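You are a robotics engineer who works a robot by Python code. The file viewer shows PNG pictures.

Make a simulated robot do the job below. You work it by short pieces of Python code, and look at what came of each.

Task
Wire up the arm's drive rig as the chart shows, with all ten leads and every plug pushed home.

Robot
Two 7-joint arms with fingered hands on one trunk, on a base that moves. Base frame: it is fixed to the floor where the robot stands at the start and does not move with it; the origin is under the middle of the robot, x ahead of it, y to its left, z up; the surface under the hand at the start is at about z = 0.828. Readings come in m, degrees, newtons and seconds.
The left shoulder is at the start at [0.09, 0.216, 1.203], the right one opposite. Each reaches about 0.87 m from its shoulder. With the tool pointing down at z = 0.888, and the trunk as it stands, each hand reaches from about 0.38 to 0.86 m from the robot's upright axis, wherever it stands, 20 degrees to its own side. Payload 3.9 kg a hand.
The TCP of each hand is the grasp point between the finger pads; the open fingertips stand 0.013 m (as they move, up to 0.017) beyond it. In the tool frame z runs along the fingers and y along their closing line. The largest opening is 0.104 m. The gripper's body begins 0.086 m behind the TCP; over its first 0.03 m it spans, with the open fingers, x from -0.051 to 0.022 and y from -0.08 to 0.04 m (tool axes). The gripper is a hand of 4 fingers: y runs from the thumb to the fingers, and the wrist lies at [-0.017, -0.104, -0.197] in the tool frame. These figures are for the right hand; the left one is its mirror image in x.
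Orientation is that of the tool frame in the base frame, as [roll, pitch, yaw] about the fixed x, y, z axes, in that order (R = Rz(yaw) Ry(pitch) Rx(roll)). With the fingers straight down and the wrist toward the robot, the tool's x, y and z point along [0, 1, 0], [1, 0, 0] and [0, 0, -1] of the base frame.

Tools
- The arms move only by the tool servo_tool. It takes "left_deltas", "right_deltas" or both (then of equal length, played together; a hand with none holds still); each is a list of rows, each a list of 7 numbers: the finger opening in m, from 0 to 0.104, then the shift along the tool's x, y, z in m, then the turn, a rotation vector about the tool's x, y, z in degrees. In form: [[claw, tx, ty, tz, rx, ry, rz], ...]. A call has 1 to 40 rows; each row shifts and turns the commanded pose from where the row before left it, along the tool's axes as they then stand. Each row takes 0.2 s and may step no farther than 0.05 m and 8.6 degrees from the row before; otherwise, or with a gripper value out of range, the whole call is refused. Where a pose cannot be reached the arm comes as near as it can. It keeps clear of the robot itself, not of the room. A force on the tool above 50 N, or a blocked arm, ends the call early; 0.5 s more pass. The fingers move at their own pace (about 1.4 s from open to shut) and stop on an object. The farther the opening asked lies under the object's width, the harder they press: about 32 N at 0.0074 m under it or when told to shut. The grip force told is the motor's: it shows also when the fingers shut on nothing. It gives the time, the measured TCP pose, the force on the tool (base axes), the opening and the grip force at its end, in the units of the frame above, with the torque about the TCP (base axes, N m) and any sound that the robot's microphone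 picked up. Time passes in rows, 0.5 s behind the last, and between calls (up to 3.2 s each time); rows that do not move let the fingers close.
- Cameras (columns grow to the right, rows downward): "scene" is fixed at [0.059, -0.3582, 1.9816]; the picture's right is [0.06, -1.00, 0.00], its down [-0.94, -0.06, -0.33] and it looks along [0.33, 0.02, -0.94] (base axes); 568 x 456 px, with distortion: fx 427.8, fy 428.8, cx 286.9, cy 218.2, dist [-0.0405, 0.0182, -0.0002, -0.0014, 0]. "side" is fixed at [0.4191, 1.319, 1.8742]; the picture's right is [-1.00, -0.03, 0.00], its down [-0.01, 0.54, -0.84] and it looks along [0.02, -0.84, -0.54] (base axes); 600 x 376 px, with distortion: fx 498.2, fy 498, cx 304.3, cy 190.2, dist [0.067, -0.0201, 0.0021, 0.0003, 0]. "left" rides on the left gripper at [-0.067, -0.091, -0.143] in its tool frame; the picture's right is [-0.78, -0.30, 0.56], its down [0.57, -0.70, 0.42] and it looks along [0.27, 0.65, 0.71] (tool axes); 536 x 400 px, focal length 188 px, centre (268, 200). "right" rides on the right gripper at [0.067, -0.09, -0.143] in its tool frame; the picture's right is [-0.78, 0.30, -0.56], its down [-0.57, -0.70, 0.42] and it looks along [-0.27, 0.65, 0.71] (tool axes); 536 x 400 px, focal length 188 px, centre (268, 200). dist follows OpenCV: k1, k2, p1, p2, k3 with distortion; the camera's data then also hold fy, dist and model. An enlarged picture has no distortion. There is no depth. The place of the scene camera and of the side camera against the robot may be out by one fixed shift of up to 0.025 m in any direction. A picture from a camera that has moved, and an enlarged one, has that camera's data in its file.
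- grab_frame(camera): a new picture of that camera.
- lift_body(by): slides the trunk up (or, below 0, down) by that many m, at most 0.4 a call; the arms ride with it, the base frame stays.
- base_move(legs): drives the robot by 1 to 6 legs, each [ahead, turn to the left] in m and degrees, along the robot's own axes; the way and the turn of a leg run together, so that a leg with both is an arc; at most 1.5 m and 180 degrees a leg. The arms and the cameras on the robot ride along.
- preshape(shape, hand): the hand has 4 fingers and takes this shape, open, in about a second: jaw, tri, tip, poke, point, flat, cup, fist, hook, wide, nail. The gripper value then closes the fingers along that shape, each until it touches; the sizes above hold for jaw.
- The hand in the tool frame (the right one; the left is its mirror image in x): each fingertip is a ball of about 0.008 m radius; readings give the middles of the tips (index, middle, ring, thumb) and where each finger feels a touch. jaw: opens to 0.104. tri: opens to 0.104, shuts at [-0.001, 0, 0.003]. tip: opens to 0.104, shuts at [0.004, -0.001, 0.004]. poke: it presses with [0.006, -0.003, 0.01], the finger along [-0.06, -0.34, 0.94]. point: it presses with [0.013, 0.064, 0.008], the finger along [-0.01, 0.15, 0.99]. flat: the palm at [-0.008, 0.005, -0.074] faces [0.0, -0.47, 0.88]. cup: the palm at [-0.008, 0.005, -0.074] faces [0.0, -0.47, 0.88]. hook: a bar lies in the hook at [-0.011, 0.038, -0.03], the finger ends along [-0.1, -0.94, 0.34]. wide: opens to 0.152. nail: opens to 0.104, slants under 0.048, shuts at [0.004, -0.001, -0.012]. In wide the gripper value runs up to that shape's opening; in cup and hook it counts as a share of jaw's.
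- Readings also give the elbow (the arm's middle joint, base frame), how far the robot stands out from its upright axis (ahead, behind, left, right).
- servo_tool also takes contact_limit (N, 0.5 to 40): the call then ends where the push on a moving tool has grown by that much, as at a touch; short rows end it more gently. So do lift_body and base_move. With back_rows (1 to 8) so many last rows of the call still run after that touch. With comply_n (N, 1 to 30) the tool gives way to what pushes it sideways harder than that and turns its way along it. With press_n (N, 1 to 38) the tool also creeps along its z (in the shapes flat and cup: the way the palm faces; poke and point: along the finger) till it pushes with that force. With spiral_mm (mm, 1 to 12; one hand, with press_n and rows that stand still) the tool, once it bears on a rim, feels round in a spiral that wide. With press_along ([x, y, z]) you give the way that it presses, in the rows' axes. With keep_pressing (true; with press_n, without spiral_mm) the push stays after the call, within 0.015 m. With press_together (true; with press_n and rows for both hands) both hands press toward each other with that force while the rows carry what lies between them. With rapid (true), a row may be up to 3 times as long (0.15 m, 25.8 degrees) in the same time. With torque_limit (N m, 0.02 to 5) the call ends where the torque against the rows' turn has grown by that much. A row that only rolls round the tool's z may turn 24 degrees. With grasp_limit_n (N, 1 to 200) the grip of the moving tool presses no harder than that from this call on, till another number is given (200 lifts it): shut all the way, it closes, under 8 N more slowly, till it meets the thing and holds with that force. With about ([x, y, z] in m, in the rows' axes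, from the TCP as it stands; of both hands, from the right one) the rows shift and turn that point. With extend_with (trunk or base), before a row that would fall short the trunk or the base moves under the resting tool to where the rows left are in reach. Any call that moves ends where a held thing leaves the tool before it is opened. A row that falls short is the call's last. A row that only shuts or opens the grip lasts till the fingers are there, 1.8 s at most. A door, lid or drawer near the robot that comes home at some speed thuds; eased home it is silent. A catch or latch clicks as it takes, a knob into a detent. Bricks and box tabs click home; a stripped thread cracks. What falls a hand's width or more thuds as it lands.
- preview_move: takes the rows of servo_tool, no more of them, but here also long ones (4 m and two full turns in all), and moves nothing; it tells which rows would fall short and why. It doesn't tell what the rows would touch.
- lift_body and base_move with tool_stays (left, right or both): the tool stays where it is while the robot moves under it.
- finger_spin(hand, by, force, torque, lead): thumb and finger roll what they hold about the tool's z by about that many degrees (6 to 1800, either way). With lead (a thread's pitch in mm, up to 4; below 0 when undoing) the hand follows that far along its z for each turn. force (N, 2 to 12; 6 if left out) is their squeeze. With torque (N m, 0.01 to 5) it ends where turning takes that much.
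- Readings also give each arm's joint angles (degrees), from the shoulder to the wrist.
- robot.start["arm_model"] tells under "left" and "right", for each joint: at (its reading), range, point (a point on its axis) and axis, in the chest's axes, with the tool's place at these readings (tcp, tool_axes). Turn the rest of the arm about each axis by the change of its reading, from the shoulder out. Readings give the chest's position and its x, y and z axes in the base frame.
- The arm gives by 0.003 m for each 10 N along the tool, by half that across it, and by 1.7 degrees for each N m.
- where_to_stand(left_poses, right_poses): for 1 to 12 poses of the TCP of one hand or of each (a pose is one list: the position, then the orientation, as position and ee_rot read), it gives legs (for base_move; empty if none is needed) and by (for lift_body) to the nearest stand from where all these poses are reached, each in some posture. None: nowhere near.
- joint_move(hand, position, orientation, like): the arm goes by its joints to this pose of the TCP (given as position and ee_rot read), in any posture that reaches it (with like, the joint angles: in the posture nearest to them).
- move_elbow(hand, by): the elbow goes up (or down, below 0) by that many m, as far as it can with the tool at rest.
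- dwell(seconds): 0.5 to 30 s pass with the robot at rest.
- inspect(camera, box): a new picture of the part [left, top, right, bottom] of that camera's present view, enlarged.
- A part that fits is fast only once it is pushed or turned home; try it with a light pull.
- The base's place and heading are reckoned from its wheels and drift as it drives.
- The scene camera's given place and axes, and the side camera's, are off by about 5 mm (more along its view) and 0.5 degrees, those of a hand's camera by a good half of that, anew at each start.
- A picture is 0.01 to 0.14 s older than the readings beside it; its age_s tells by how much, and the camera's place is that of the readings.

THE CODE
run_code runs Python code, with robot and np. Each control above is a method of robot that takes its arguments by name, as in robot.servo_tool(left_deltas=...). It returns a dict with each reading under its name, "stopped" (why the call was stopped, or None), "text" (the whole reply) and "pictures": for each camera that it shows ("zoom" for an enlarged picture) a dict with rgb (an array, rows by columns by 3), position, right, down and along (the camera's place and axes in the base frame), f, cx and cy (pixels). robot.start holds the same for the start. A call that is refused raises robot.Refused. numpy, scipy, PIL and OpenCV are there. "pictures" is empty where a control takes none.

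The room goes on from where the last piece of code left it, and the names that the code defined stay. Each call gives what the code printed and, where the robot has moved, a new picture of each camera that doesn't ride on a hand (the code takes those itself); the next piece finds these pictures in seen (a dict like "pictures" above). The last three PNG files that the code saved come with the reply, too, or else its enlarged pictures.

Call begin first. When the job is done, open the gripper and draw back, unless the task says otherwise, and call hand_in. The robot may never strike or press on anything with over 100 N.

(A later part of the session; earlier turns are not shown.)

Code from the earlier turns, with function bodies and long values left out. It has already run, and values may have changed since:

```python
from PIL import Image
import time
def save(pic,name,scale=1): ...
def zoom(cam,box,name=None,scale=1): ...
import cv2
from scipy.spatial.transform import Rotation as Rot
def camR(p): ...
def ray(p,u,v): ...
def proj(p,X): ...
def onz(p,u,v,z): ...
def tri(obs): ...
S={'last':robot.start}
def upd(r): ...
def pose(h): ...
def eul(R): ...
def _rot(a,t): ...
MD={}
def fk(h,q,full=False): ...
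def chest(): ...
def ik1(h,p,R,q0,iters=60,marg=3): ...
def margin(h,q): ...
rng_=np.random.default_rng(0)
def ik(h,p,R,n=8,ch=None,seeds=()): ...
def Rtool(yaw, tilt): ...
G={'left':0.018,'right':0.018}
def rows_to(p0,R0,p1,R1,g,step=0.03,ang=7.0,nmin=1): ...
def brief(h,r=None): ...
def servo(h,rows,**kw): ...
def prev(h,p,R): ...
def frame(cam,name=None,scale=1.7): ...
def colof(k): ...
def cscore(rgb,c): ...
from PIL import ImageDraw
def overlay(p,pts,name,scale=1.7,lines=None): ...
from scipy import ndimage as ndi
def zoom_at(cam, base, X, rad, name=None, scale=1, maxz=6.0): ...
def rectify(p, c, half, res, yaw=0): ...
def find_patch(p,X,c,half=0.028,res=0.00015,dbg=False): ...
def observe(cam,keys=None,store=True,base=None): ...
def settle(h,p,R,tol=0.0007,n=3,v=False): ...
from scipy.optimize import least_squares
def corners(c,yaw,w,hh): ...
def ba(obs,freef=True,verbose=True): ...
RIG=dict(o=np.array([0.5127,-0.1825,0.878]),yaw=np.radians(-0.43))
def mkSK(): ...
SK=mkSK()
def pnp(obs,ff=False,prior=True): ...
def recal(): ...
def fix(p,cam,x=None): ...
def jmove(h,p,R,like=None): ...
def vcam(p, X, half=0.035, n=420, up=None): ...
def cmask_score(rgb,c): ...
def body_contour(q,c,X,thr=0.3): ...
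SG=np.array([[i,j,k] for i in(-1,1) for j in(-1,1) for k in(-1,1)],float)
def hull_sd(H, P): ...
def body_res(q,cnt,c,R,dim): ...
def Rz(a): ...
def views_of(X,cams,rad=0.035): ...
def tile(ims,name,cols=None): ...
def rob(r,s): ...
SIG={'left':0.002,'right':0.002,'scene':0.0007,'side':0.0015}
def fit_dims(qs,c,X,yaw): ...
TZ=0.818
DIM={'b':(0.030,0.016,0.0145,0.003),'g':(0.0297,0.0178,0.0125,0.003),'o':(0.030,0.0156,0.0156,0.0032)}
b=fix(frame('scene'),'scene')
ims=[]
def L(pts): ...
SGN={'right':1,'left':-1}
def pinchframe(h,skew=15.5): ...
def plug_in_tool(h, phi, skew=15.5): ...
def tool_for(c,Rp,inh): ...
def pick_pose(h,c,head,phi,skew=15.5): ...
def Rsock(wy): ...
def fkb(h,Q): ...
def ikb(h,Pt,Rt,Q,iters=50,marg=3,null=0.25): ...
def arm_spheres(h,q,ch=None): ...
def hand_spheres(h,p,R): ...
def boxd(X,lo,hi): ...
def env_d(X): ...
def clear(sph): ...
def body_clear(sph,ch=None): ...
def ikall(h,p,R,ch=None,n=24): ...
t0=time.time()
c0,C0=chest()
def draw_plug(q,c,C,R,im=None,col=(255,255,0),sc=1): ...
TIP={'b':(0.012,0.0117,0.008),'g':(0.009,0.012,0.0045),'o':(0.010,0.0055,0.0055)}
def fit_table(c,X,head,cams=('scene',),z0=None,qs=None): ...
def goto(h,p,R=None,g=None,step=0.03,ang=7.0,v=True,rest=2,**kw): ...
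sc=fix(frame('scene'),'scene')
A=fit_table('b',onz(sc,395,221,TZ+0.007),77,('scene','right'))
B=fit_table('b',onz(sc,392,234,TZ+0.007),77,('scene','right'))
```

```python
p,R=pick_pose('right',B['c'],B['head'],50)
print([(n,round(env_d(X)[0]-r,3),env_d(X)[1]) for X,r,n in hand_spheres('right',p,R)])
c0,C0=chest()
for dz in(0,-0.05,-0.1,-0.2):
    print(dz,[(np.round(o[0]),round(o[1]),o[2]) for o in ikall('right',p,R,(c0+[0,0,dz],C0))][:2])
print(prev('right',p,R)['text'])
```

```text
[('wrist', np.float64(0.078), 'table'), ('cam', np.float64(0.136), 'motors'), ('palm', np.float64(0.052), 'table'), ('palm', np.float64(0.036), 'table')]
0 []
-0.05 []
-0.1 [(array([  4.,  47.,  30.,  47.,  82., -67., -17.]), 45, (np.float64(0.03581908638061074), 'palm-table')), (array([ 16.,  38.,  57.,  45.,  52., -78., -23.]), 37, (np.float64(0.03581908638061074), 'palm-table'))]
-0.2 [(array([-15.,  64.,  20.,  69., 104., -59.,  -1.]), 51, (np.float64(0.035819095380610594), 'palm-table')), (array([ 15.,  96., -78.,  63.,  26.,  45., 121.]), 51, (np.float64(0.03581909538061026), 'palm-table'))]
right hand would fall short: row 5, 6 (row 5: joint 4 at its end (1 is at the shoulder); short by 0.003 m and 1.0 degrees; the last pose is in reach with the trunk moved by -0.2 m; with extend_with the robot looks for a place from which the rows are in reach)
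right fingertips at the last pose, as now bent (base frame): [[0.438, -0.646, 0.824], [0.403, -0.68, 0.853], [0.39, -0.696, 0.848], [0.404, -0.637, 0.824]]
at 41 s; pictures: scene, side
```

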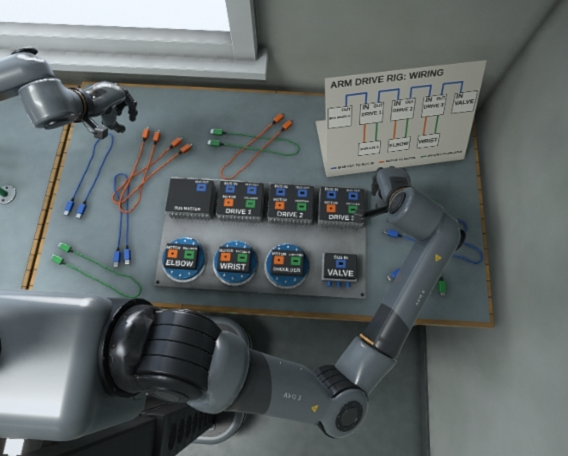

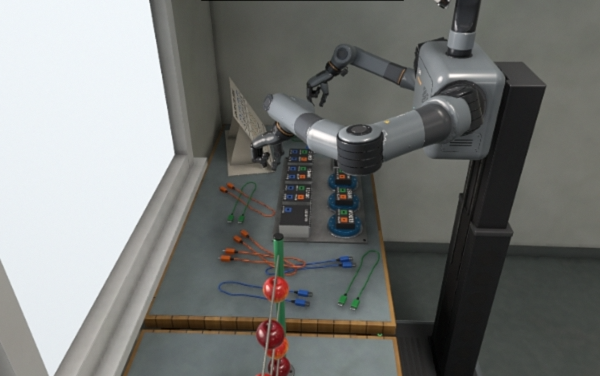

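```python
from scipy.spatial.transform import Slerp
def interp(poses,step=0.05,ang=12):
    out=[]
    for (p0,R0),(p1,R1) in zip(poses[:-1],poses[1:]):
        rv=Rot.from_matrix(R0.T@R1).as_rotvec(); n=max(1,int(np.ceil(np.linalg.norm(p1-p0)/step)),int(np.ceil(np.degrees(np.linalg.norm(rv))/ang)))
        out+=[(p0+(p1-p0)*(i+1)/n,R0@Rot.from_rotvec(rv*(i+1)/n).as_matrix()) for i in range(n)]
    return out
def plan(h,poses,dzs=(0,),dxs=(0,),v=True,top=3):
    c0,C0=chest(); cands=[]
    for dx in dxs:
      for dz in dzs:
        ch=(c0+[dx,0,dz],C0)
        for o in ikall(h,*poses[0],ch,20)[:5]: cands.append(dict(dz=dz,dx=dx,q0=o[0],m=o[1],cl=o[2],bc=o[3],ch=ch))
    if not cands:
        if v: print('  no posture at the first pose')
        return []
    Q=np.array([c['q0'] for c in cands]); CH=np.array([c['ch'][0] for c in cands])
    for p,R in interp(poses):
        Qn,e,P=ikb(h,(p-CH)@C0,np.tile(C0.T@R,(len(Q),1,1)),Q,iters=8,null=0.1)
        for i,c in enumerate(cands):
            m=margin(h,Qn[i]) if e[i]<0.003 and np.abs(Qn[i]-Q[i]).max()<45 else -1
            c['m']=min(c['m'],m)
            if c['m']>0:
                sp=arm_spheres(h,Qn[i],c['ch']); c['cl']=min(c['cl'],clear(sp),key=lambda a:a[0]); c['bc']=min(c['bc'],body_clear(sp,c['ch']))
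            c['q1']=Qn[i]
        Q=Qn
    for c in cands: c['score']=min(c['m'],35)-abs(c['dz'])*20-(100 if c['cl'][0]<0 or c['bc']<0 else 0)
    cands.sort(key=lambda c:-c['score'])
    if v:
        for c in cands[:top]: print('  dz',c['dz'],'dx',c['dx'],'margin %.0f'%c['m'],'q0',np.round(c['q0']).astype(int),'q1',np.round(c['q1']).astype(int),'clear %.3f %s body %.3f'%(c['cl'][0],c['cl'][1],c['bc']))
    return cands
def up(pose_,dz): return (pose_[0]+np.array([0,0,dz]),pose_[1])
def ins_pose(h,k,phi,wy=None,dz=0.0):
    wy=90*SGN[h] if wy is None else wy
    return tool_for(SK[k]+[0,0,0.015+dz],Rsock(wy),plug_in_tool(h,phi))
pk=pick_pose('right',B['c'],B['head'],50)
for k in('D2_out','D3_in'):
    print(k); I=ins_pose('right',k,50); cs=plan('right',[up(pk,0.1),pk,up(pk,0.16),up(I,0.10),I],dzs=(-0.1,-0.15,-0.2))
```

```text
D2_out
  dz -0.1 dx 0 margin 26 q0 [ 21  96 -87  64  30  46 119] q1 [ 20  93 -73 106  51  32 -37] clear 0.022 cam-motors body 0.277
  dz -0.1 dx 0 margin 26 q0 [-16  79   2  66 131 -49  -9] q1 [ -16   36   15  106   95  -54 -116] clear 0.022 cam-motors body 0.181
  dz -0.1 dx 0 margin 26 q0 [ -2  45  42  69  73 -78  -1] q1 [ -14   26   20  106   87  -62 -116] clear 0.022 cam-motors body 0.147
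D3_in
  dz -0.1 dx 0 margin 39 q0 [-16  66  18  68 108 -57  -2] q1 [ -10   34   25   92   97  -67 -124] clear 0.022 cam-motors body 0.181
  dz -0.1 dx 0 margin 36 q0 [ -3  46  39  70  76 -76  -1] q1 [  -8   31   28   93   93  -71 -123] clear 0.022 cam-motors body 0.169
  dz -0.15 dx 0 margin 35 q0 [-16  61  30  75  96 -66   6] q1 [ -11   35   28   99   96  -69 -116] clear 0.022 cam-motors body 0.187
at 41 s; pictures: none, as the robot has not moved
```

```python
def jcheck(h,q1):
    q0=np.array(S['last'][h+'_joint angles']); c,C=chest(); cl=(9,''); bc=9; lo=9
    for t in np.linspace(0,1,25):
        q=q0*(1-t)+np.array(q1)*t; sp=arm_spheres(h,q); p,R=fk(h,q); p=C@p+c; sp.append((p,0.05,'tcp')); cl=min(cl,clear(sp),key=lambda a:a[0]); bc=min(bc,body_clear(sp)); lo=min(lo,p[2])
    return cl,bc,lo
def qnear(h,p,R,q0):
    c,C=chest(); Q,e,P=ikb(h,(C.T@(np.array(p)-c))[None],(C.T@R)[None],np.array([q0],float),iters=40,null=0.1); return Q[0],e[0]
def lift(dz):
    upd(robot.lift_body(by=float(dz))); upd(robot.dwell(seconds=0.5)); print('chest',S['last']['chest position'],'L elbow',S['last']['left_elbow'],'L',S['last']['left_position'],'R',S['last']['right_position'],S['last']['stopped'])
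goto('left',[0.50,0.08,1.22],Rtool(-20,0))
goto('right',[0.40,-0.58,1.22],Rtool(0,0))
lift(-0.12)
p=np.array([0.40,-0.60,1.10]); q,e=qnear('right',p,pk[1],[-16,66,18,68,108,-57,-2]); print(q,e,jcheck('right',q))
```

```text
left p=[0.5027, 0.0822, 1.2207] rot=[180.0, -0.1, 70.1] F=[-0.43, 0.5, 0.15] w=0.0192 gf=0.1 q=[75, 74, -63, 118, -107, 64, -132] stop=None   err mm [2.7 2.2 0.7] deg 0.1
right p=[0.3976, -0.5799, 1.22] rot=[179.9, 0.2, 89.9] F=[-0.65, -0.17, 0.09] w=0.0171 gf=0.0 q=[-19, 58, 51, 93, -104, 84, 154] stop=None   err mm [-2.4  0.1  0. ] deg 0.2
chest [0.0004, 0.0002, 1.2631] L elbow [0.2672, 0.4437, 1.311] L [0.5025, 0.0825, 1.1018] R [0.3963, -0.5802, 1.0995] None
[-30.4448  63.7455  50.1079  97.7428  98.2341 -74.2568  24.2068] 2.719134751662111e-16 ((np.float64(0.11683068423708524), 'tcp-rwall'), np.float64(0.2630743804707573), np.float64(1.0997083148640905))
at 47 s; pictures: scene, side
```

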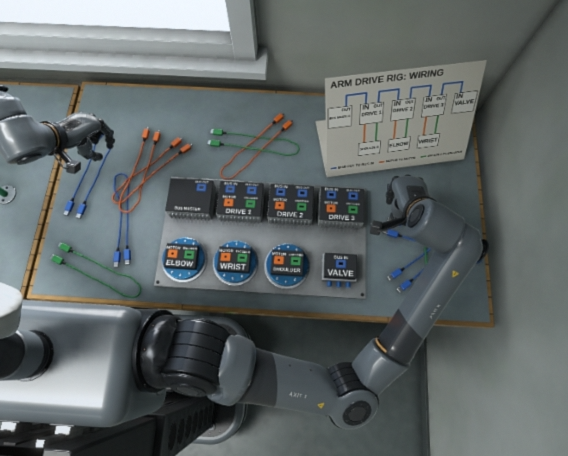

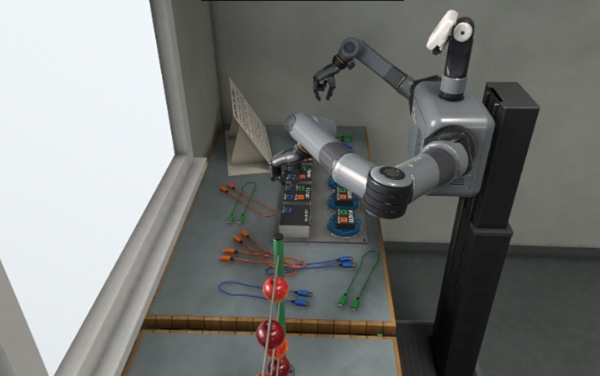

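```python
jmove('right',p,pk[1],q)
print(prev('right',*up(pk,0.035))['text'].split('\n')[0])
goto('right',*up(pk,0.10),g=0.026); goto('right',*up(pk,0.035),step=0.015); settle('right',*up(pk,0.035),v=True)
print(S['last']['right_fingertips'])
B=fit_table('b',B['c'],B['head'],('right',))
frame('right','a.png',1.5); tile(B['ims'],'b.png')
b=fix(frame('side'),'side'); zoom_at('side',b,B['c']+[0,0,0.04],0.08,'c.png',1.3);
```

```text
right p=[0.4002, -0.6005, 1.0999] rot=[-168.3, -38.6, 55.1] F=[0.5, -0.2, 0.7] w=0.0171 gf=0.1 q=[-28, 62, 50, 97, 96, -76, 24] stop=None   elbow [-0.01, -0.4805, 1.1632]
every row is in reach
right p=[0.4236, -0.6465, 0.9232] rot=[-168.4, -38.3, 54.7] F=[0.36, -0.06, -0.08] w=0.0244 gf=0.1 q=[-12, 57, 29, 71, 92, -66, 2] stop=None   err mm [ 1.4  0.4 -2.3] deg 0.4
right p=[0.4203, -0.6468, 0.8618] rot=[-168.7, -38.8, 54.9] F=[-0.04, 0.09, -0.16] w=0.0244 gf=0.0 q=[-6, 53, 26, 61, 91, -64, -6] stop=None   err mm [-1.9  0.1  1.3] deg 0.4
right p=[0.422, -0.6471, 0.8605] rot=[-168.4, -38.5, 55.3] F=[0.08, 0.19, -0.08] w=0.0244 gf=0.2 q=[-5, 53, 25, 60, 91, -65, -6] stop=None   err mm [-0.2 -0.2 -0. ] deg 0.4
[[0.0089, 0.0191, 0.0041], [-0.0118, -0.0028, -0.0463], [-0.0303, -0.008, -0.0539], [-0.0013, -0.0214, 0.003]]
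b [ 0.4262 -0.6405  0.8252] head 75.4 roll 0 rms 0.35 off [-0.  -0.1]
at 56 s; pictures: scene, side, a.png, b.png, c.png
```

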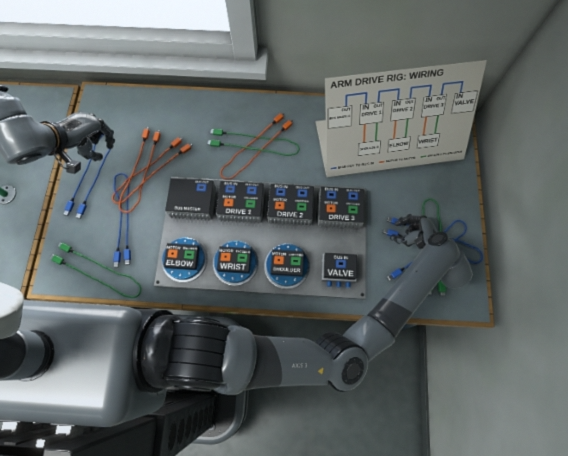

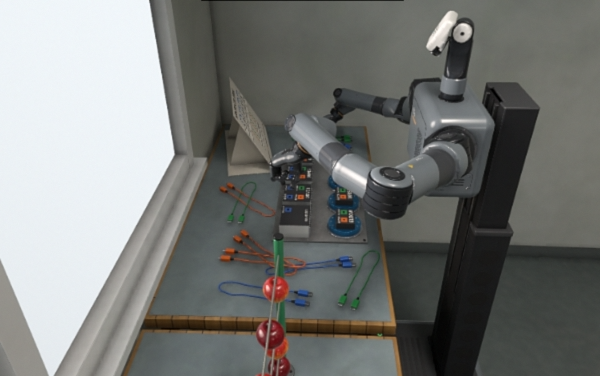

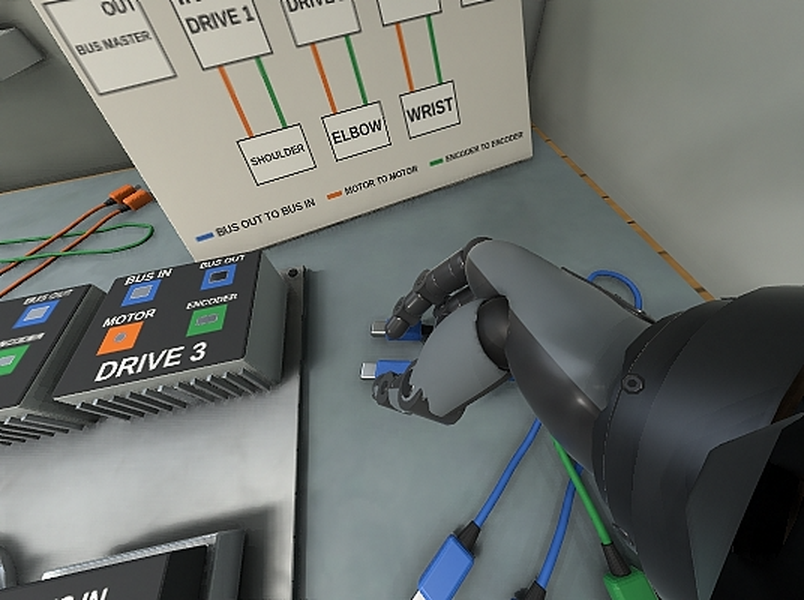

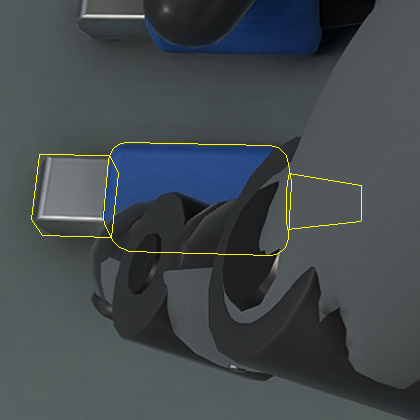

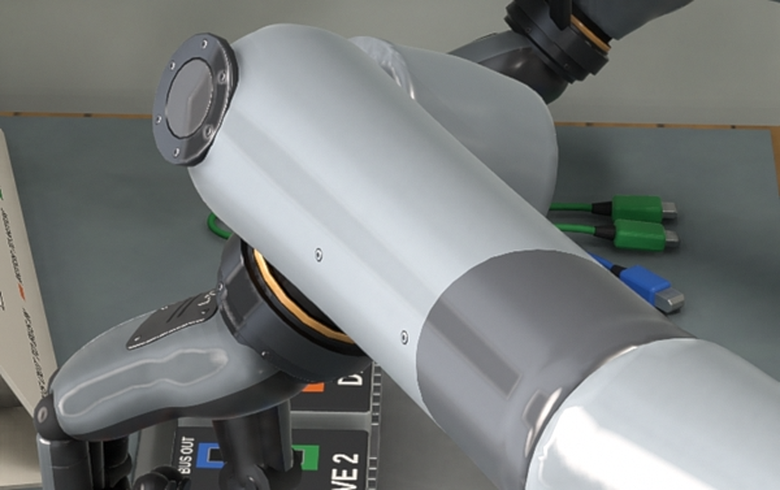

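```python
def draw_tips(q,h,im=None,col=(255,0,255)):
    im=im or Image.fromarray(q['rgb']); d=ImageDraw.Draw(im); p,R=pose(h)
    for t in S['last'][h+'_fingertips']:
        X=p+R@np.array(t); u,v=proj(q,X)[0]; rr=0.008*q['f']/np.linalg.norm(X-q['position']); d.ellipse([u-rr,v-rr,u+rr,v+rr],outline=col)
    return im
p,R=pose('right'); X=p+R@np.array([0.004,0,0.004])
b=frame('right'); z=zoom_at('right',fix(b,'right'),X,0.04)
q1=vcam(fix(z,'right'),X,0.04,500); q0=vcam(z,X,0.04,500)
zs=zoom_at('scene',fix(frame('scene'),'scene'),X,0.04); q2=vcam(fix(zs,'scene'),X,0.04,500)
tile([draw_tips(q1,'right'),draw_tips(q0,'right'),draw_tips(q2,'right')],'a.png')
```

```text
at 56 s; pictures: a.png
```

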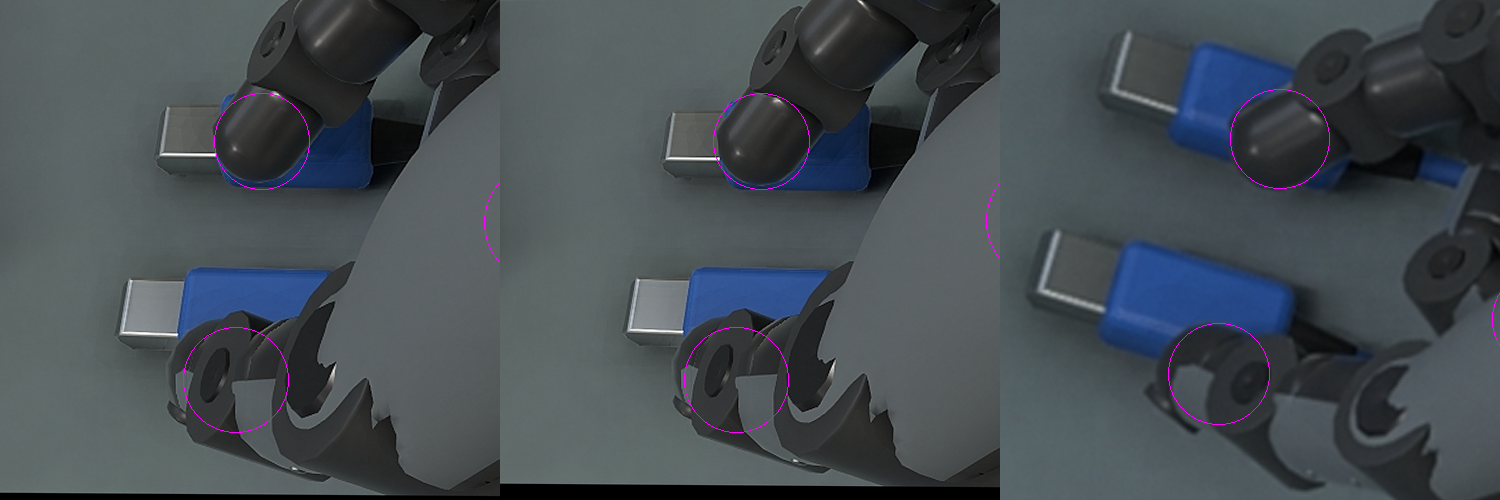

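```python
pk=pick_pose('right',[0.4252,-0.6412,TZ+0.008],75.2,50)
goto('right',*up(pk,0.02),g=0.0205); settle('right',*up(pk,0.02),v=True)
r=goto('right',*up(pk,-0.005),step=0.002,contact_limit=3,rest=0); print(pk[0]); print(r['text'])
def look(h,cams,name='a.png',rad=0.04,X=None,n=450,extra=None):
    p,R=pose(h); X=p+R@np.array([SGN[h]*0.004,0,0.004]) if X is None else X; ims=[]
    for cam in cams:
        z=zoom_at(cam,fix(frame(cam),cam),X,rad)
        if z is not None: ims.append(vcam(fix(z,cam),X,rad,n)['rgb'])
    tile(ims,name)
look('right',['right','scene'])
```

```text
right p=[0.4228, -0.6465, 0.8472] rot=[-168.4, -38.6, 55.2] F=[-0.01, -0.21, -0.2] w=0.0194 gf=0.1 q=[-4, 52, 24, 58, 90, -64, -8] stop=None   err mm [-0.4 -0.2  0.9] deg 0.0
right p=[0.4234, -0.6474, 0.8447] rot=[-168.4, -38.6, 55.2] F=[0.03, -0.37, 0.44] w=0.02 gf=0.0 q=[-3, 52, 24, 58, 90, -64, -8] stop=None   err mm [ 0.2 -1.1 -1.6] deg 0.0
right p=[0.424, -0.6442, 0.8476] rot=[-168.3, -38.5, 55.2] F=[0.01, -0.29, -0.13] w=0.02 gf=0.1 q=[-4, 52, 24, 58, 90, -64, -8] stop=None   err mm [0.8 2.1 1.3] deg 0.1
right p=[0.4235, -0.6476, 0.8461] rot=[-168.3, -38.5, 55.1] F=[0.12, -0.08, -0.18] w=0.02 gf=0.1 q=[-3, 52, 24, 57, 90, -64, -8] stop=None   err mm [ 0.3 -1.3 -0.2] deg 0.1
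right p=[0.4219, -0.6456, 0.8314] rot=[-168.6, -38.4, 55.3] F=[-1.1, -0.3, 1.0] w=0.0191 gf=0.2 q=[-2, 52, 23, 55, 90, -64, -11] stop=stopped in row 10 (right hand): the force on the tool changed by as much as was asked; the commanded pose now lies on the row's line, as far along as the tool got ["stopped in row 10 (right hand): the force on the tool changed by as much as was asked; the commanded pose now lies on the row's line, as far along as the tool got"] ['right_touch: [[0.0055, 0.0314, -0.0028], -, -, -]'] err mm [-1.3  0.7 10.1] deg 0.2
[ 0.4232 -0.6463  0.8263]
t: 62.1
left_position: [0.5022, 0.0827, 1.1016]
left_ee_rot: [180.0, -0.1, 70.1]
left_ft_force: [-0.5, -0.8, -0.5]
left_torque: [0.01, 0.01, -0.02]
left_grip_width: 0.0192
left_grasp_force: 0.0
left_shape: tip
left_fingertips: [[-0.0089, 0.0164, 0.0046], [0.0106, -0.0039, -0.0461], [0.0294, -0.0074, -0.0542], [0.0001, -0.0184, 0.0033]]
left_joint angles: [75.7, 74.0, -63.5, 118.7, -107.8, 64.5, -132.7]
left_elbow: [0.2694, 0.4447, 1.3175]
right_position: [0.4219, -0.6456, 0.8314]
right_ee_rot: [-168.6, -38.4, 55.3]
right_ft_force: [-1.1, -0.3, 1.0]
right_torque: [-0.01, -0.04, -0.03]
right_grip_width: 0.0191
right_grasp_force: 0.2
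right_shape: tip
right_fingertips: [[0.0086, 0.0172, 0.0039], [-0.0118, -0.0028, -0.0463], [-0.0303, -0.008, -0.0539], [-0.0001, -0.0194, 0.0025]]
right_touch: [[0.0055, 0.0314, -0.0028], -, -, -]
right_joint angles: [-2.4, 52.0, 23.9, 55.1, 90.6, -64.1, -11.1]
right_elbow: [0.0858, -0.4586, 1.0909]
right joints allow a turn about the tool's z of: [100.0, -10.0]
trunk travel left (down, up): [-0.714, 0.226]
robot x, y, heading: [0.0001, 0.0009, -0.2]
stands out: [0.551, 0.235, 0.512, 0.782]
chest position: [0.001, -0.0008, 1.2606]
chest axes: [[1.0, -0.0001, 0.0001], [0.0001, 1.0, -0.0002], [-0.0001, 0.0002, 1.0]]
stopped in row 10 (right hand): the force on the tool changed by as much as was asked; the commanded pose now lies on the row's line, as far along as the tool got
at 62 s; pictures: scene, side, a.png
```

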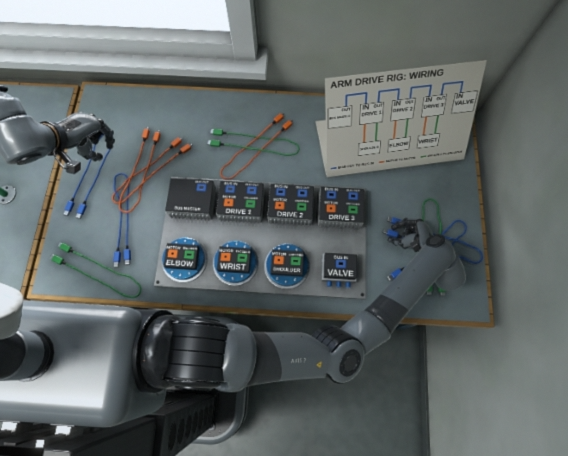

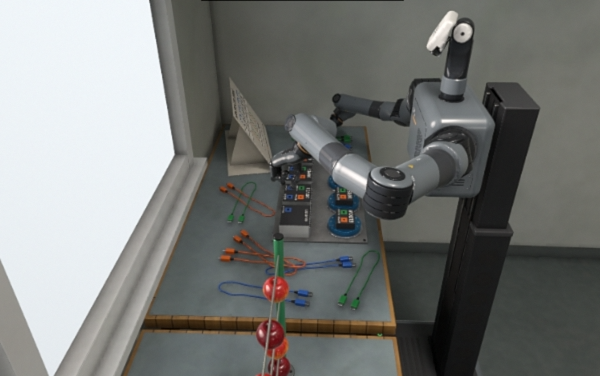

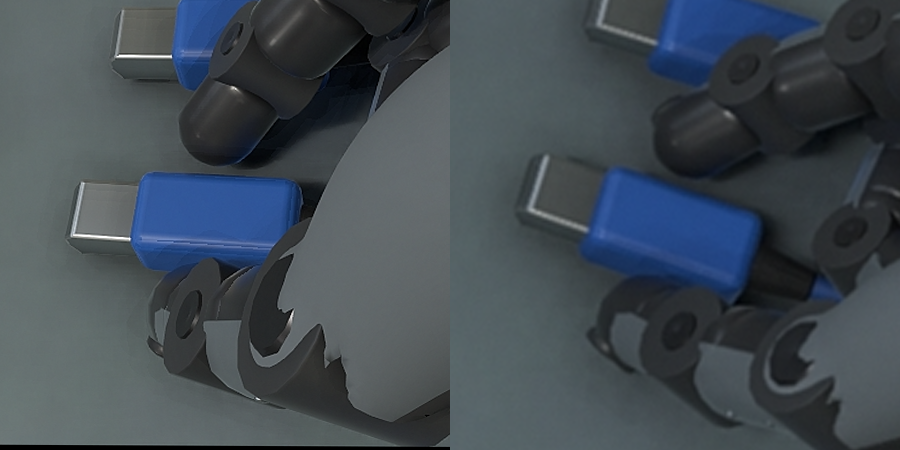

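```python
def brief(h,r=None):
    r=r or S['last']
    ex=[l[:230] for l in r.get('text','').split('\n') if not any(l.startswith(k) for k in('t:','left_','right_','trunk travel','robot x','stands out','chest','left joints allow','right joints allow','stopped in'))]
    tt=[l.split(':',1)[1] for l in r.get('text','').split('\n') if l.startswith(h+'_touch')]
    return f"{h[0]} p={r[h+'_position']} F={r.get(h+'_mean force',r[h+'_ft_force'])} w={r[h+'_grip_width']} gf={r[h+'_grasp_force']} q={[int(x) for x in r[h+'_joint angles']]} {('STOP '+r['stopped'][:90]) if r['stopped'] else ''} {ex if ex else ''} {tt if tt else ''}"
def shift(h,d,g=None,step=0.01,rest=1,v=False,**kw):
    p0,R0=pose(h); return goto(h,p0+np.array(d,float),R0,g,step,v=v,rest=rest,**kw)
def settle(h,p,R,tol=0.001,n=3,v=False,gain=0.7):
    for i in range(n):
        p1,R1=pose(h); rv=Rot.from_matrix(R1.T@R).as_rotvec()
        if np.linalg.norm(p1-p)<tol and np.degrees(np.linalg.norm(rv))<0.5: break
        goto(h,p1+gain*(p-p1),R1@Rot.from_rotvec(rv*gain).as_matrix(),v=False)
    if v: p1,R1=pose(h); print('settled err mm',np.round((p1-p)*1000,1))
h='right'; yw=pk[1]@pinchframe(h)[1][:,1]; print(yw)
shift(h,[0,0,0.015])
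P1=(pk[0]-yw*0.0205,pk[1])
goto(h,*up(P1,0.02),g=0.06,rest=3); settle(h,*up(P1,0.02),v=True); print(S['last']['right_fingertips'])
r=goto(h,*up(P1,-0.005),step=0.002,contact_limit=3,rest=0)
look(h,['right','scene'],rad=0.05)
```

```text
[ 0.9668 -0.2554  0.    ]
r p=[0.4039, -0.6423, 0.848] F=[-0.42, -0.06, 0.16] w=0.0595 gf=0.1 q=[-8, 51, 27, 63, 91, -64, -7]    err mm [ 0.5 -1.3  1.7] deg 0.4
settled err mm [ 0.2  0.  -0.1]
[[0.0095, 0.0361, 0.0055], [-0.0118, -0.0028, -0.0463], [-0.0303, -0.008, -0.0539], [-0.0007, -0.0384, 0.0032]]
r p=[0.4018, -0.6411, 0.8319] F=[-0.4, -0.1, 0.3] w=0.0604 gf=0.1 q=[-7, 50, 26, 60, 91, -64, -10] STOP stopped in row 9 (right hand): the force on the tool changed by as much as was asked; the    err mm [-1.6 -0.1 10.6] deg 0.2
at 69 s; pictures: scene, side, a.png
```

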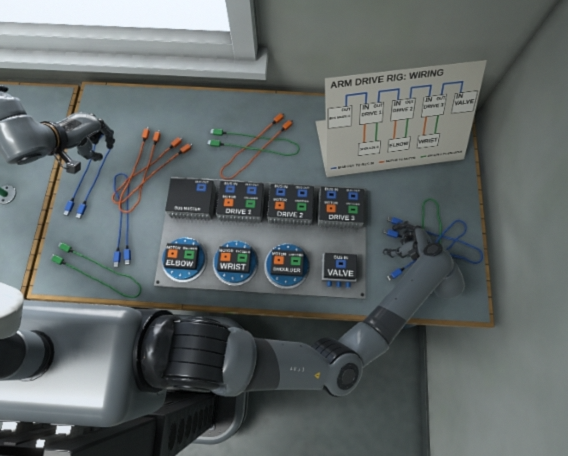

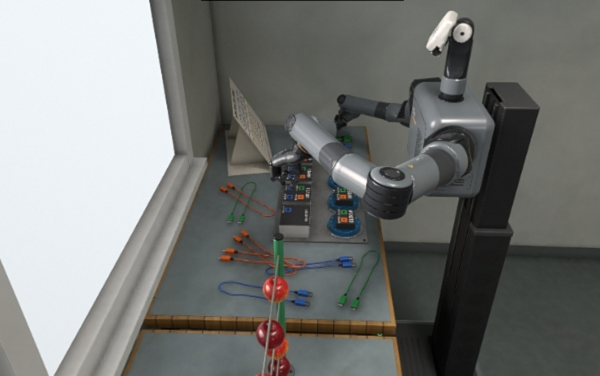

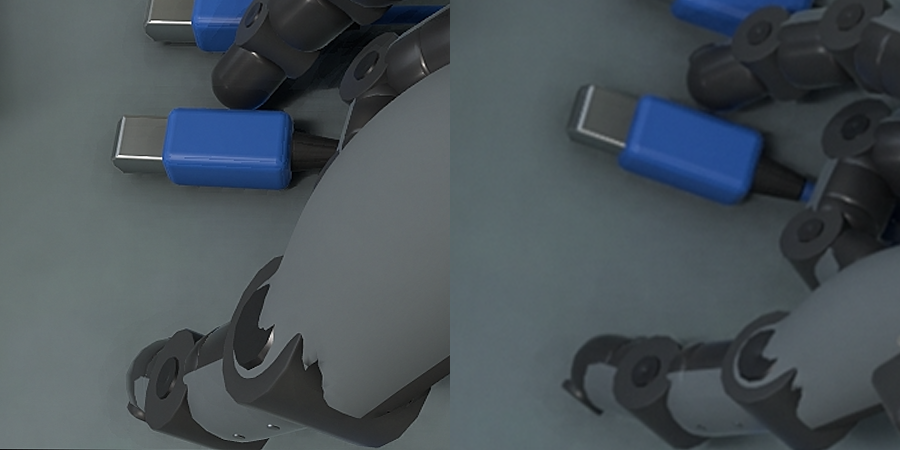

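```python
r=shift(h,[0,0,-0.008],step=0.001,contact_limit=5,rest=0,v=True)
print([l for l in r['text'].split('\n') if l.startswith('right_t') or l.startswith('right_f')])
r=upd(robot.dwell(seconds=1.0)); print(brief(h,r),r['right_torque'])
look(h,['right','scene'],rad=0.06)
```

```text
r p=[0.4016, -0.6415, 0.832] F=[0.2, -1.2, 2.9] w=0.0618 gf=0.0 q=[-7, 50, 26, 60, 91, -63, -10] STOP stopped in row 7 (right hand): the force on the tool changed by as much as was asked; the   [' [[0.0063, 0.04, 0.013], -, -, -]'] err mm [-0.2 -0.4  8.1] deg 0.3
['right_ft_force: [0.2, -1.2, 2.9]', 'right_torque: [-0.04, -0.09, -0.03]', 'right_fingertips: [[0.0102, 0.0363, 0.0041], [-0.0118, -0.0028, -0.0463], [-0.0295, -0.0075, -0.0543], [-0.0007, -0.0384, 0.0032]]', 'right_touch: [[0.0063, 0.04, 0.013], -, -, -]']
r p=[0.4016, -0.6415, 0.832] F=[-0.41, 0.03, 2.59] w=0.0615 gf=0.0 q=[-7, 50, 26, 60, 91, -63, -10]   [' [[0.0056, 0.0399, 0.0133], -, -, -]'] [-0.02, -0.06, -0.02]
at 71 s; pictures: scene, side, a.png
```

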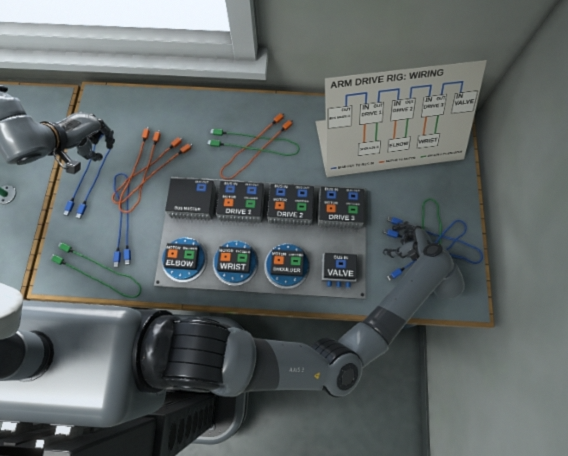

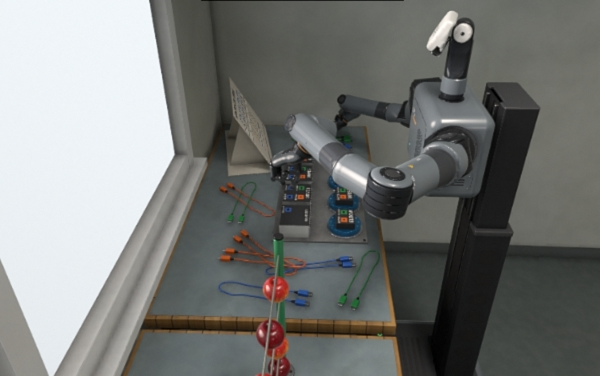

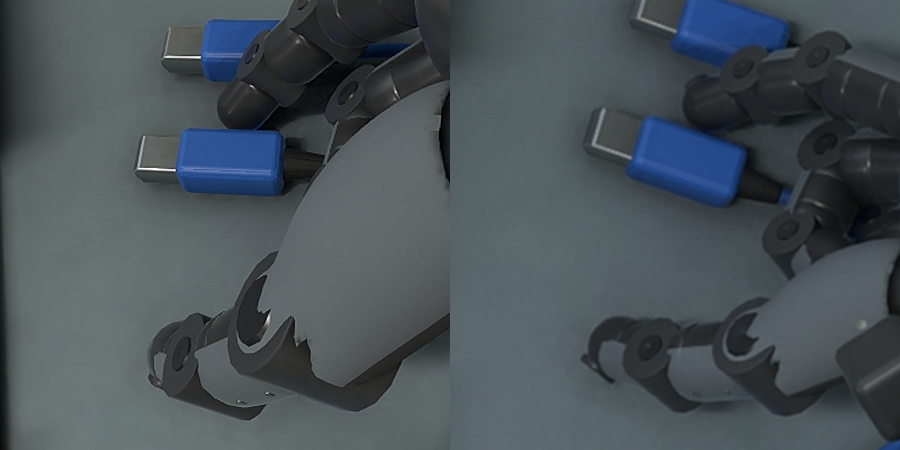

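```python
def tipz(h):
    p,R=pose(h); T=np.array(S['last'][h+'_fingertips']); return (p+T@R.T)[[0,3]]
shift(h,[0,0,0.003])
goto(h,pk[0]+[0,0,0.008],pk[1],g=0.022,step=0.003,rest=3); settle(h,pk[0]+[0,0,0.008],pk[1],v=True)
r=shift(h,[0,0,-0.012],step=0.001,contact_limit=4,rest=0,v=True); print(tipz(h))
r=upd(robot.dwell(seconds=0.6)); print(brief(h,r),r['right_fingertips'])
look(h,['right','scene'],rad=0.04)
```

```text
r p=[0.4216, -0.6451, 0.837] F=[-1.11, 0.37, 2.49] w=0.0127 gf=1.1 q=[-2, 51, 24, 56, 89, -64, -9]   [' [[0.0029, 0.0049, 0.0055], -, -, [0.0006, -0.0107, 0.0072]]'] err mm [-1.6  1.2  2.7] deg 0.3
settled err mm [ 1.1  0.2 -1.1]
r p=[0.423, -0.6462, 0.8309] F=[-0.3, -0.4, 1.2] w=0.0123 gf=1.1 q=[-1, 51, 24, 54, 89, -64, -11] STOP stopped in row 7 (right hand): the force on the tool changed by as much as was asked; the   [' [[0.0052, 0.0066, 0.0034], -, -, [0.0024, -0.011, 0.0036]]'] err mm [-1.3 -0.1  9.7] deg 0.0
[[ 0.4381 -0.6441  0.8311]
 [ 0.4079 -0.6362  0.8312]]
r p=[0.4232, -0.6463, 0.8308] F=[-0.21, 0.18, 1.61] w=0.0123 gf=1.1 q=[-1, 51, 24, 54, 89, -64, -11]   [' [[0.0054, 0.007, 0.0034], -, -, [0.003, -0.0111, 0.0055]]'] [[0.0082, 0.0122, 0.0039], [-0.011, -0.0023, -0.0473], [-0.0303, -0.0073, -0.0543], [-0.0002, -0.0178, 0.0032]]
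at 79 s; pictures: scene, side, a.png
```

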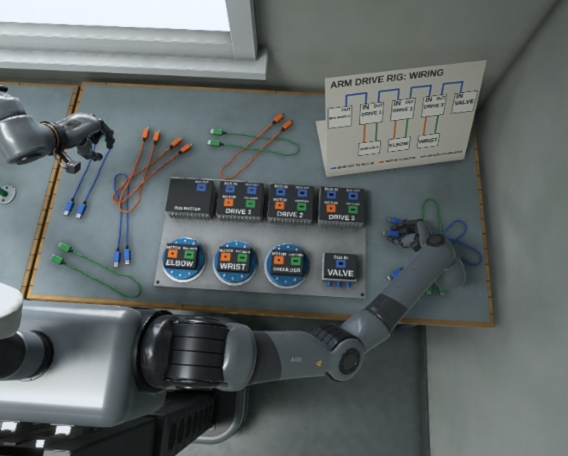

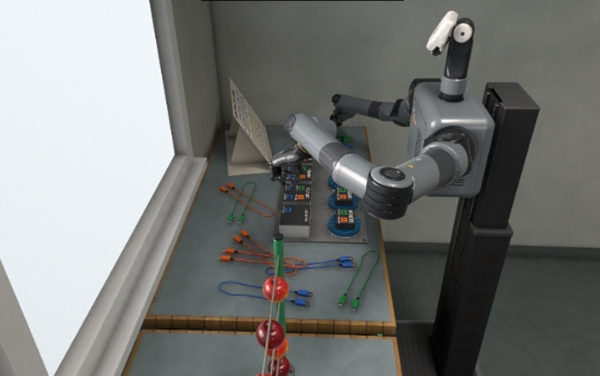

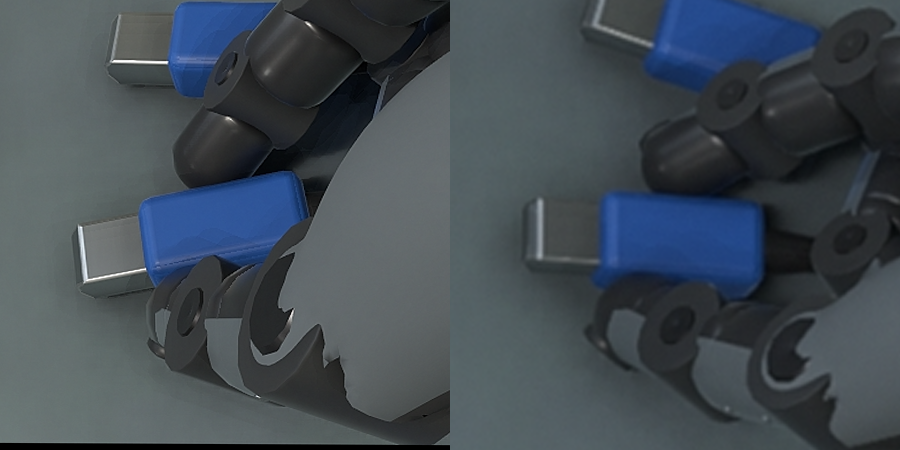

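```python
def grip(h,g,n=2,v=True,**kw):
    r=servo(h,[[float(g),0,0,0,0,0,0]]*n,**kw)
    if v: print(brief(h,r))
    return r
grip(h,0.028)
shift(h,[0,0,0.05],step=0.02)
B=fit_table('b',[0.423,-0.641],88,('scene','right'),z0=0.818)
A=fit_table('b',[0.462,-0.652],70,('right',),z0=0.818)
tile(B['ims']+A['ims'],'a.png')
```

```text
r p=[0.4225, -0.6464, 0.8313] F=[-0.46, 0.67, 1.76] w=0.0271 gf=0.0 q=[-1, 51, 24, 54, 89, -64, -11]   [' [[0.0048, 0.0219, 0.0129], -, -, -]']
b [ 0.4271 -0.642   0.8252] head 82.6 roll 0 rms 0.33 off [ 0.  -0.1  0.1  1.1]
b [ 0.4703 -0.6564  0.8252] head 70.8 roll 0 rms 0.30 off [0.2 1.2]
at 82 s; pictures: scene, side, a.png
```

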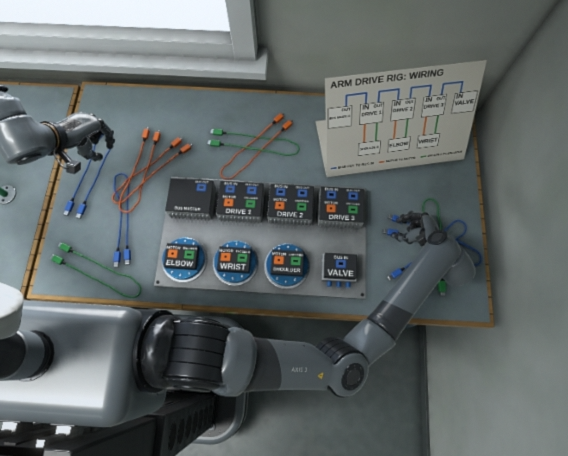

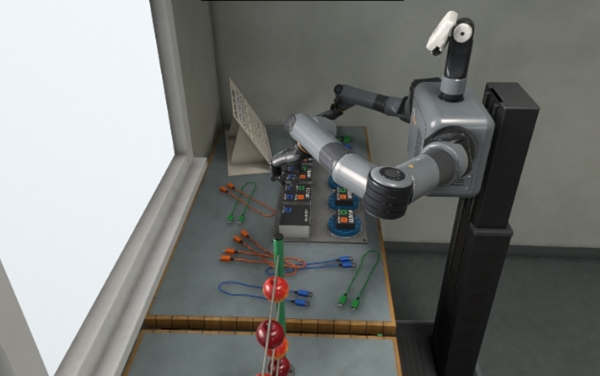

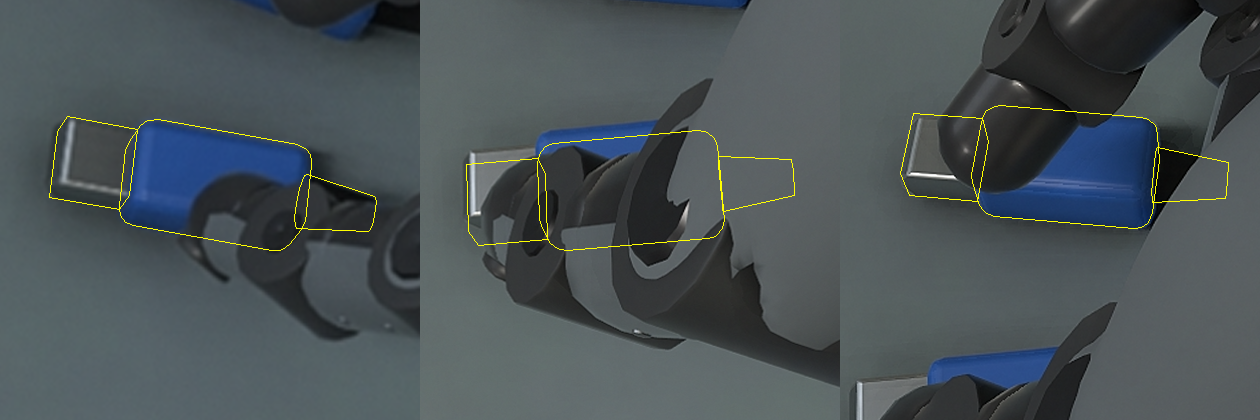

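```python
def body_contour(q,c,X,thr=0.3):
    s=cmask_score(q['rgb'],c); m=(s>thr).astype(np.uint8)
    k=int(0.0052/q['mmpx'])|1; core=cv2.morphologyEx(m,cv2.MORPH_OPEN,cv2.getStructuringElement(cv2.MORPH_ELLIPSE,(k,k)))
    lab,nl=ndi.label(core)
    if nl==0: return None
    u,v=proj(q,X)[0]; cs=np.array(ndi.center_of_mass(core,lab,range(1,nl+1)))[:,::-1]; dd=np.linalg.norm(cs-[u,v],axis=1); l=1+np.argmin(dd)
    if dd.min()*q['mmpx']>0.018: return None
    k2=int(0.003/q['mmpx'])|1; near=cv2.dilate((lab==l).astype(np.uint8),np.ones((k2,k2),np.uint8))
    mm=ndi.binary_fill_holes(m&near).astype(np.uint8)
    cnt=max(cv2.findContours(mm,cv2.RETR_EXTERNAL,cv2.CHAIN_APPROX_NONE)[0],key=len)[:,0,:]
    ok=cv2.erode(q['valid'].astype(np.uint8),np.ones((5,5),np.uint8))[cnt[:,1],cnt[:,0]]>0
    ok&=cv2.erode(near,np.ones((3,3),np.uint8))[cnt[:,1],cnt[:,0]]>0
    ok&=hull_sd(cnt.astype(float),cnt.astype(float))>-max(1.3,0.00025/q['mmpx'])
    return cnt[ok][::3].astype(float)
def rob(r,s):
    pos=3*s*np.sqrt(np.log1p((r/(3*s))**2)); neg=r/np.sqrt(1+(r/s)**2)
    return np.where(r>0,pos,neg)
def fit_table(c,X,head,cams=('scene',),z0=None,qs=None,rolls=None,v=True):
    z0=TZ if z0 is None else z0; X=np.array([X[0],X[1],z0+0.007]); qs=qs or views_of(X,cams); cn=[body_contour(q,c,X) for q in qs]
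    use=[(q,k) for q,k in zip(qs,cn) if k is not None and len(k)>20]; best=None
    if not use: print('not seen'); return dict(ims=[q['rgb'] for q in qs])
    X=onz(use[0][0],*use[0][1].mean(0),X[2])
    for roll in(rolls or((0,90) if c!='o' else(0,))):
        z=z0+(DIM[c][2] if roll==0 else DIM[c][1])/2; Rx=_rot(np.array([1.,0,0]),np.radians(roll))
        def res(x,fs): return np.concatenate([rob(body_res(q,k,np.array([x[0],x[1],z])+(q['right']*x[3+2*i]+q['down']*x[4+2*i]),Rz(x[2])@Rx,DIM[c]),fs) for i,(q,k) in enumerate(use)]+[x[3+2*i:5+2*i]/SIG[q['cam']]*0.3 for i,(q,k) in enumerate(use)])
        x=np.r_[X[0],X[1],np.radians(head),np.zeros(2*len(use))]
        for fs in(3,0.8,0.25): s=least_squares(res,x,x_scale=0.001,args=(fs,)); x=s.x
        if best is None or s.cost<best['cost']: best=dict(c=np.array([x[0],x[1],z]),head=np.degrees(x[2]),roll=roll,cost=s.cost,R=Rz(x[2])@Rx,off=x[3:],n=sum(len(k) for q,k in use),col=c)
    best['ims']=[draw_plug(q,c,best['c']+q['right']*best['off'][2*i]+q['down']*best['off'][2*i+1],best['R']) for i,(q,k) in enumerate(use)]
    if v: print(c,best['c'],'head %.1f roll %d rms %.2f'%(best['head'],best['roll'],np.sqrt(2*best['cost']/best['n'])),'off',np.round(best['off']*1000,1))
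    return best
B=fit_table('b',[0.427,-0.642],82,('scene','right'))
pk=pick_pose(h,[*B['c'][:2],0.829],B['head'],50)
goto(h,*up(pk,0.02),g=0.025,rest=3); settle(h,*up(pk,0.02),v=True)
r=shift(h,[0,0,-0.026],step=0.002,contact_limit=4,rest=0,v=True); print(tipz(h))
look(h,['right','scene'],'a.png')
grip(h,0.0,grasp_limit_n=12); print(S['last']['right_fingertips'])
look(h,['right','scene'],'b.png')
```

```text
b [ 0.4274 -0.6419  0.8252] head 82.5 roll 0 rms 0.15 off [ 0.   0.1 -0.1 -1.1]
r p=[0.4275, -0.6475, 0.8496] F=[-0.18, -0.34, -0.21] w=0.0232 gf=0.1 q=[5, 54, 23, 45, 91, -72, -19]    err mm [ 1.5 -0.4  0.3] deg 0.3
settled err mm [ 0.2 -0.8  0.4]
r p=[0.426, -0.6483, 0.8309] F=[-0.1, 0.2, 0.1] w=0.0247 gf=0.0 q=[9, 54, 21, 38, 90, -71, -24] STOP stopped in row 13 (right hand): the force on the tool changed by as much as was asked; the   err mm [-0.2 -0.4  7.2] deg 0.1
[[ 0.4473 -0.6472  0.83  ]
 [ 0.4063 -0.6382  0.8321]]
r p=[0.4255, -0.6488, 0.8308] F=[-0.47, 0.53, 1.56] w=0.0093 gf=11.6 q=[8, 54, 21, 39, 90, -71, -23]   [' [[0.0058, 0.0072, 0.004], -, -, [-0.0009, -0.0084, 0.005]]']
[[0.0084, 0.0133, 0.0039], [-0.0111, -0.0022, -0.0527], [-0.0298, -0.0068, -0.0611], [-0.0013, -0.0124, 0.0034]]
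at 89 s; pictures: scene, side, a.png, b.png
```

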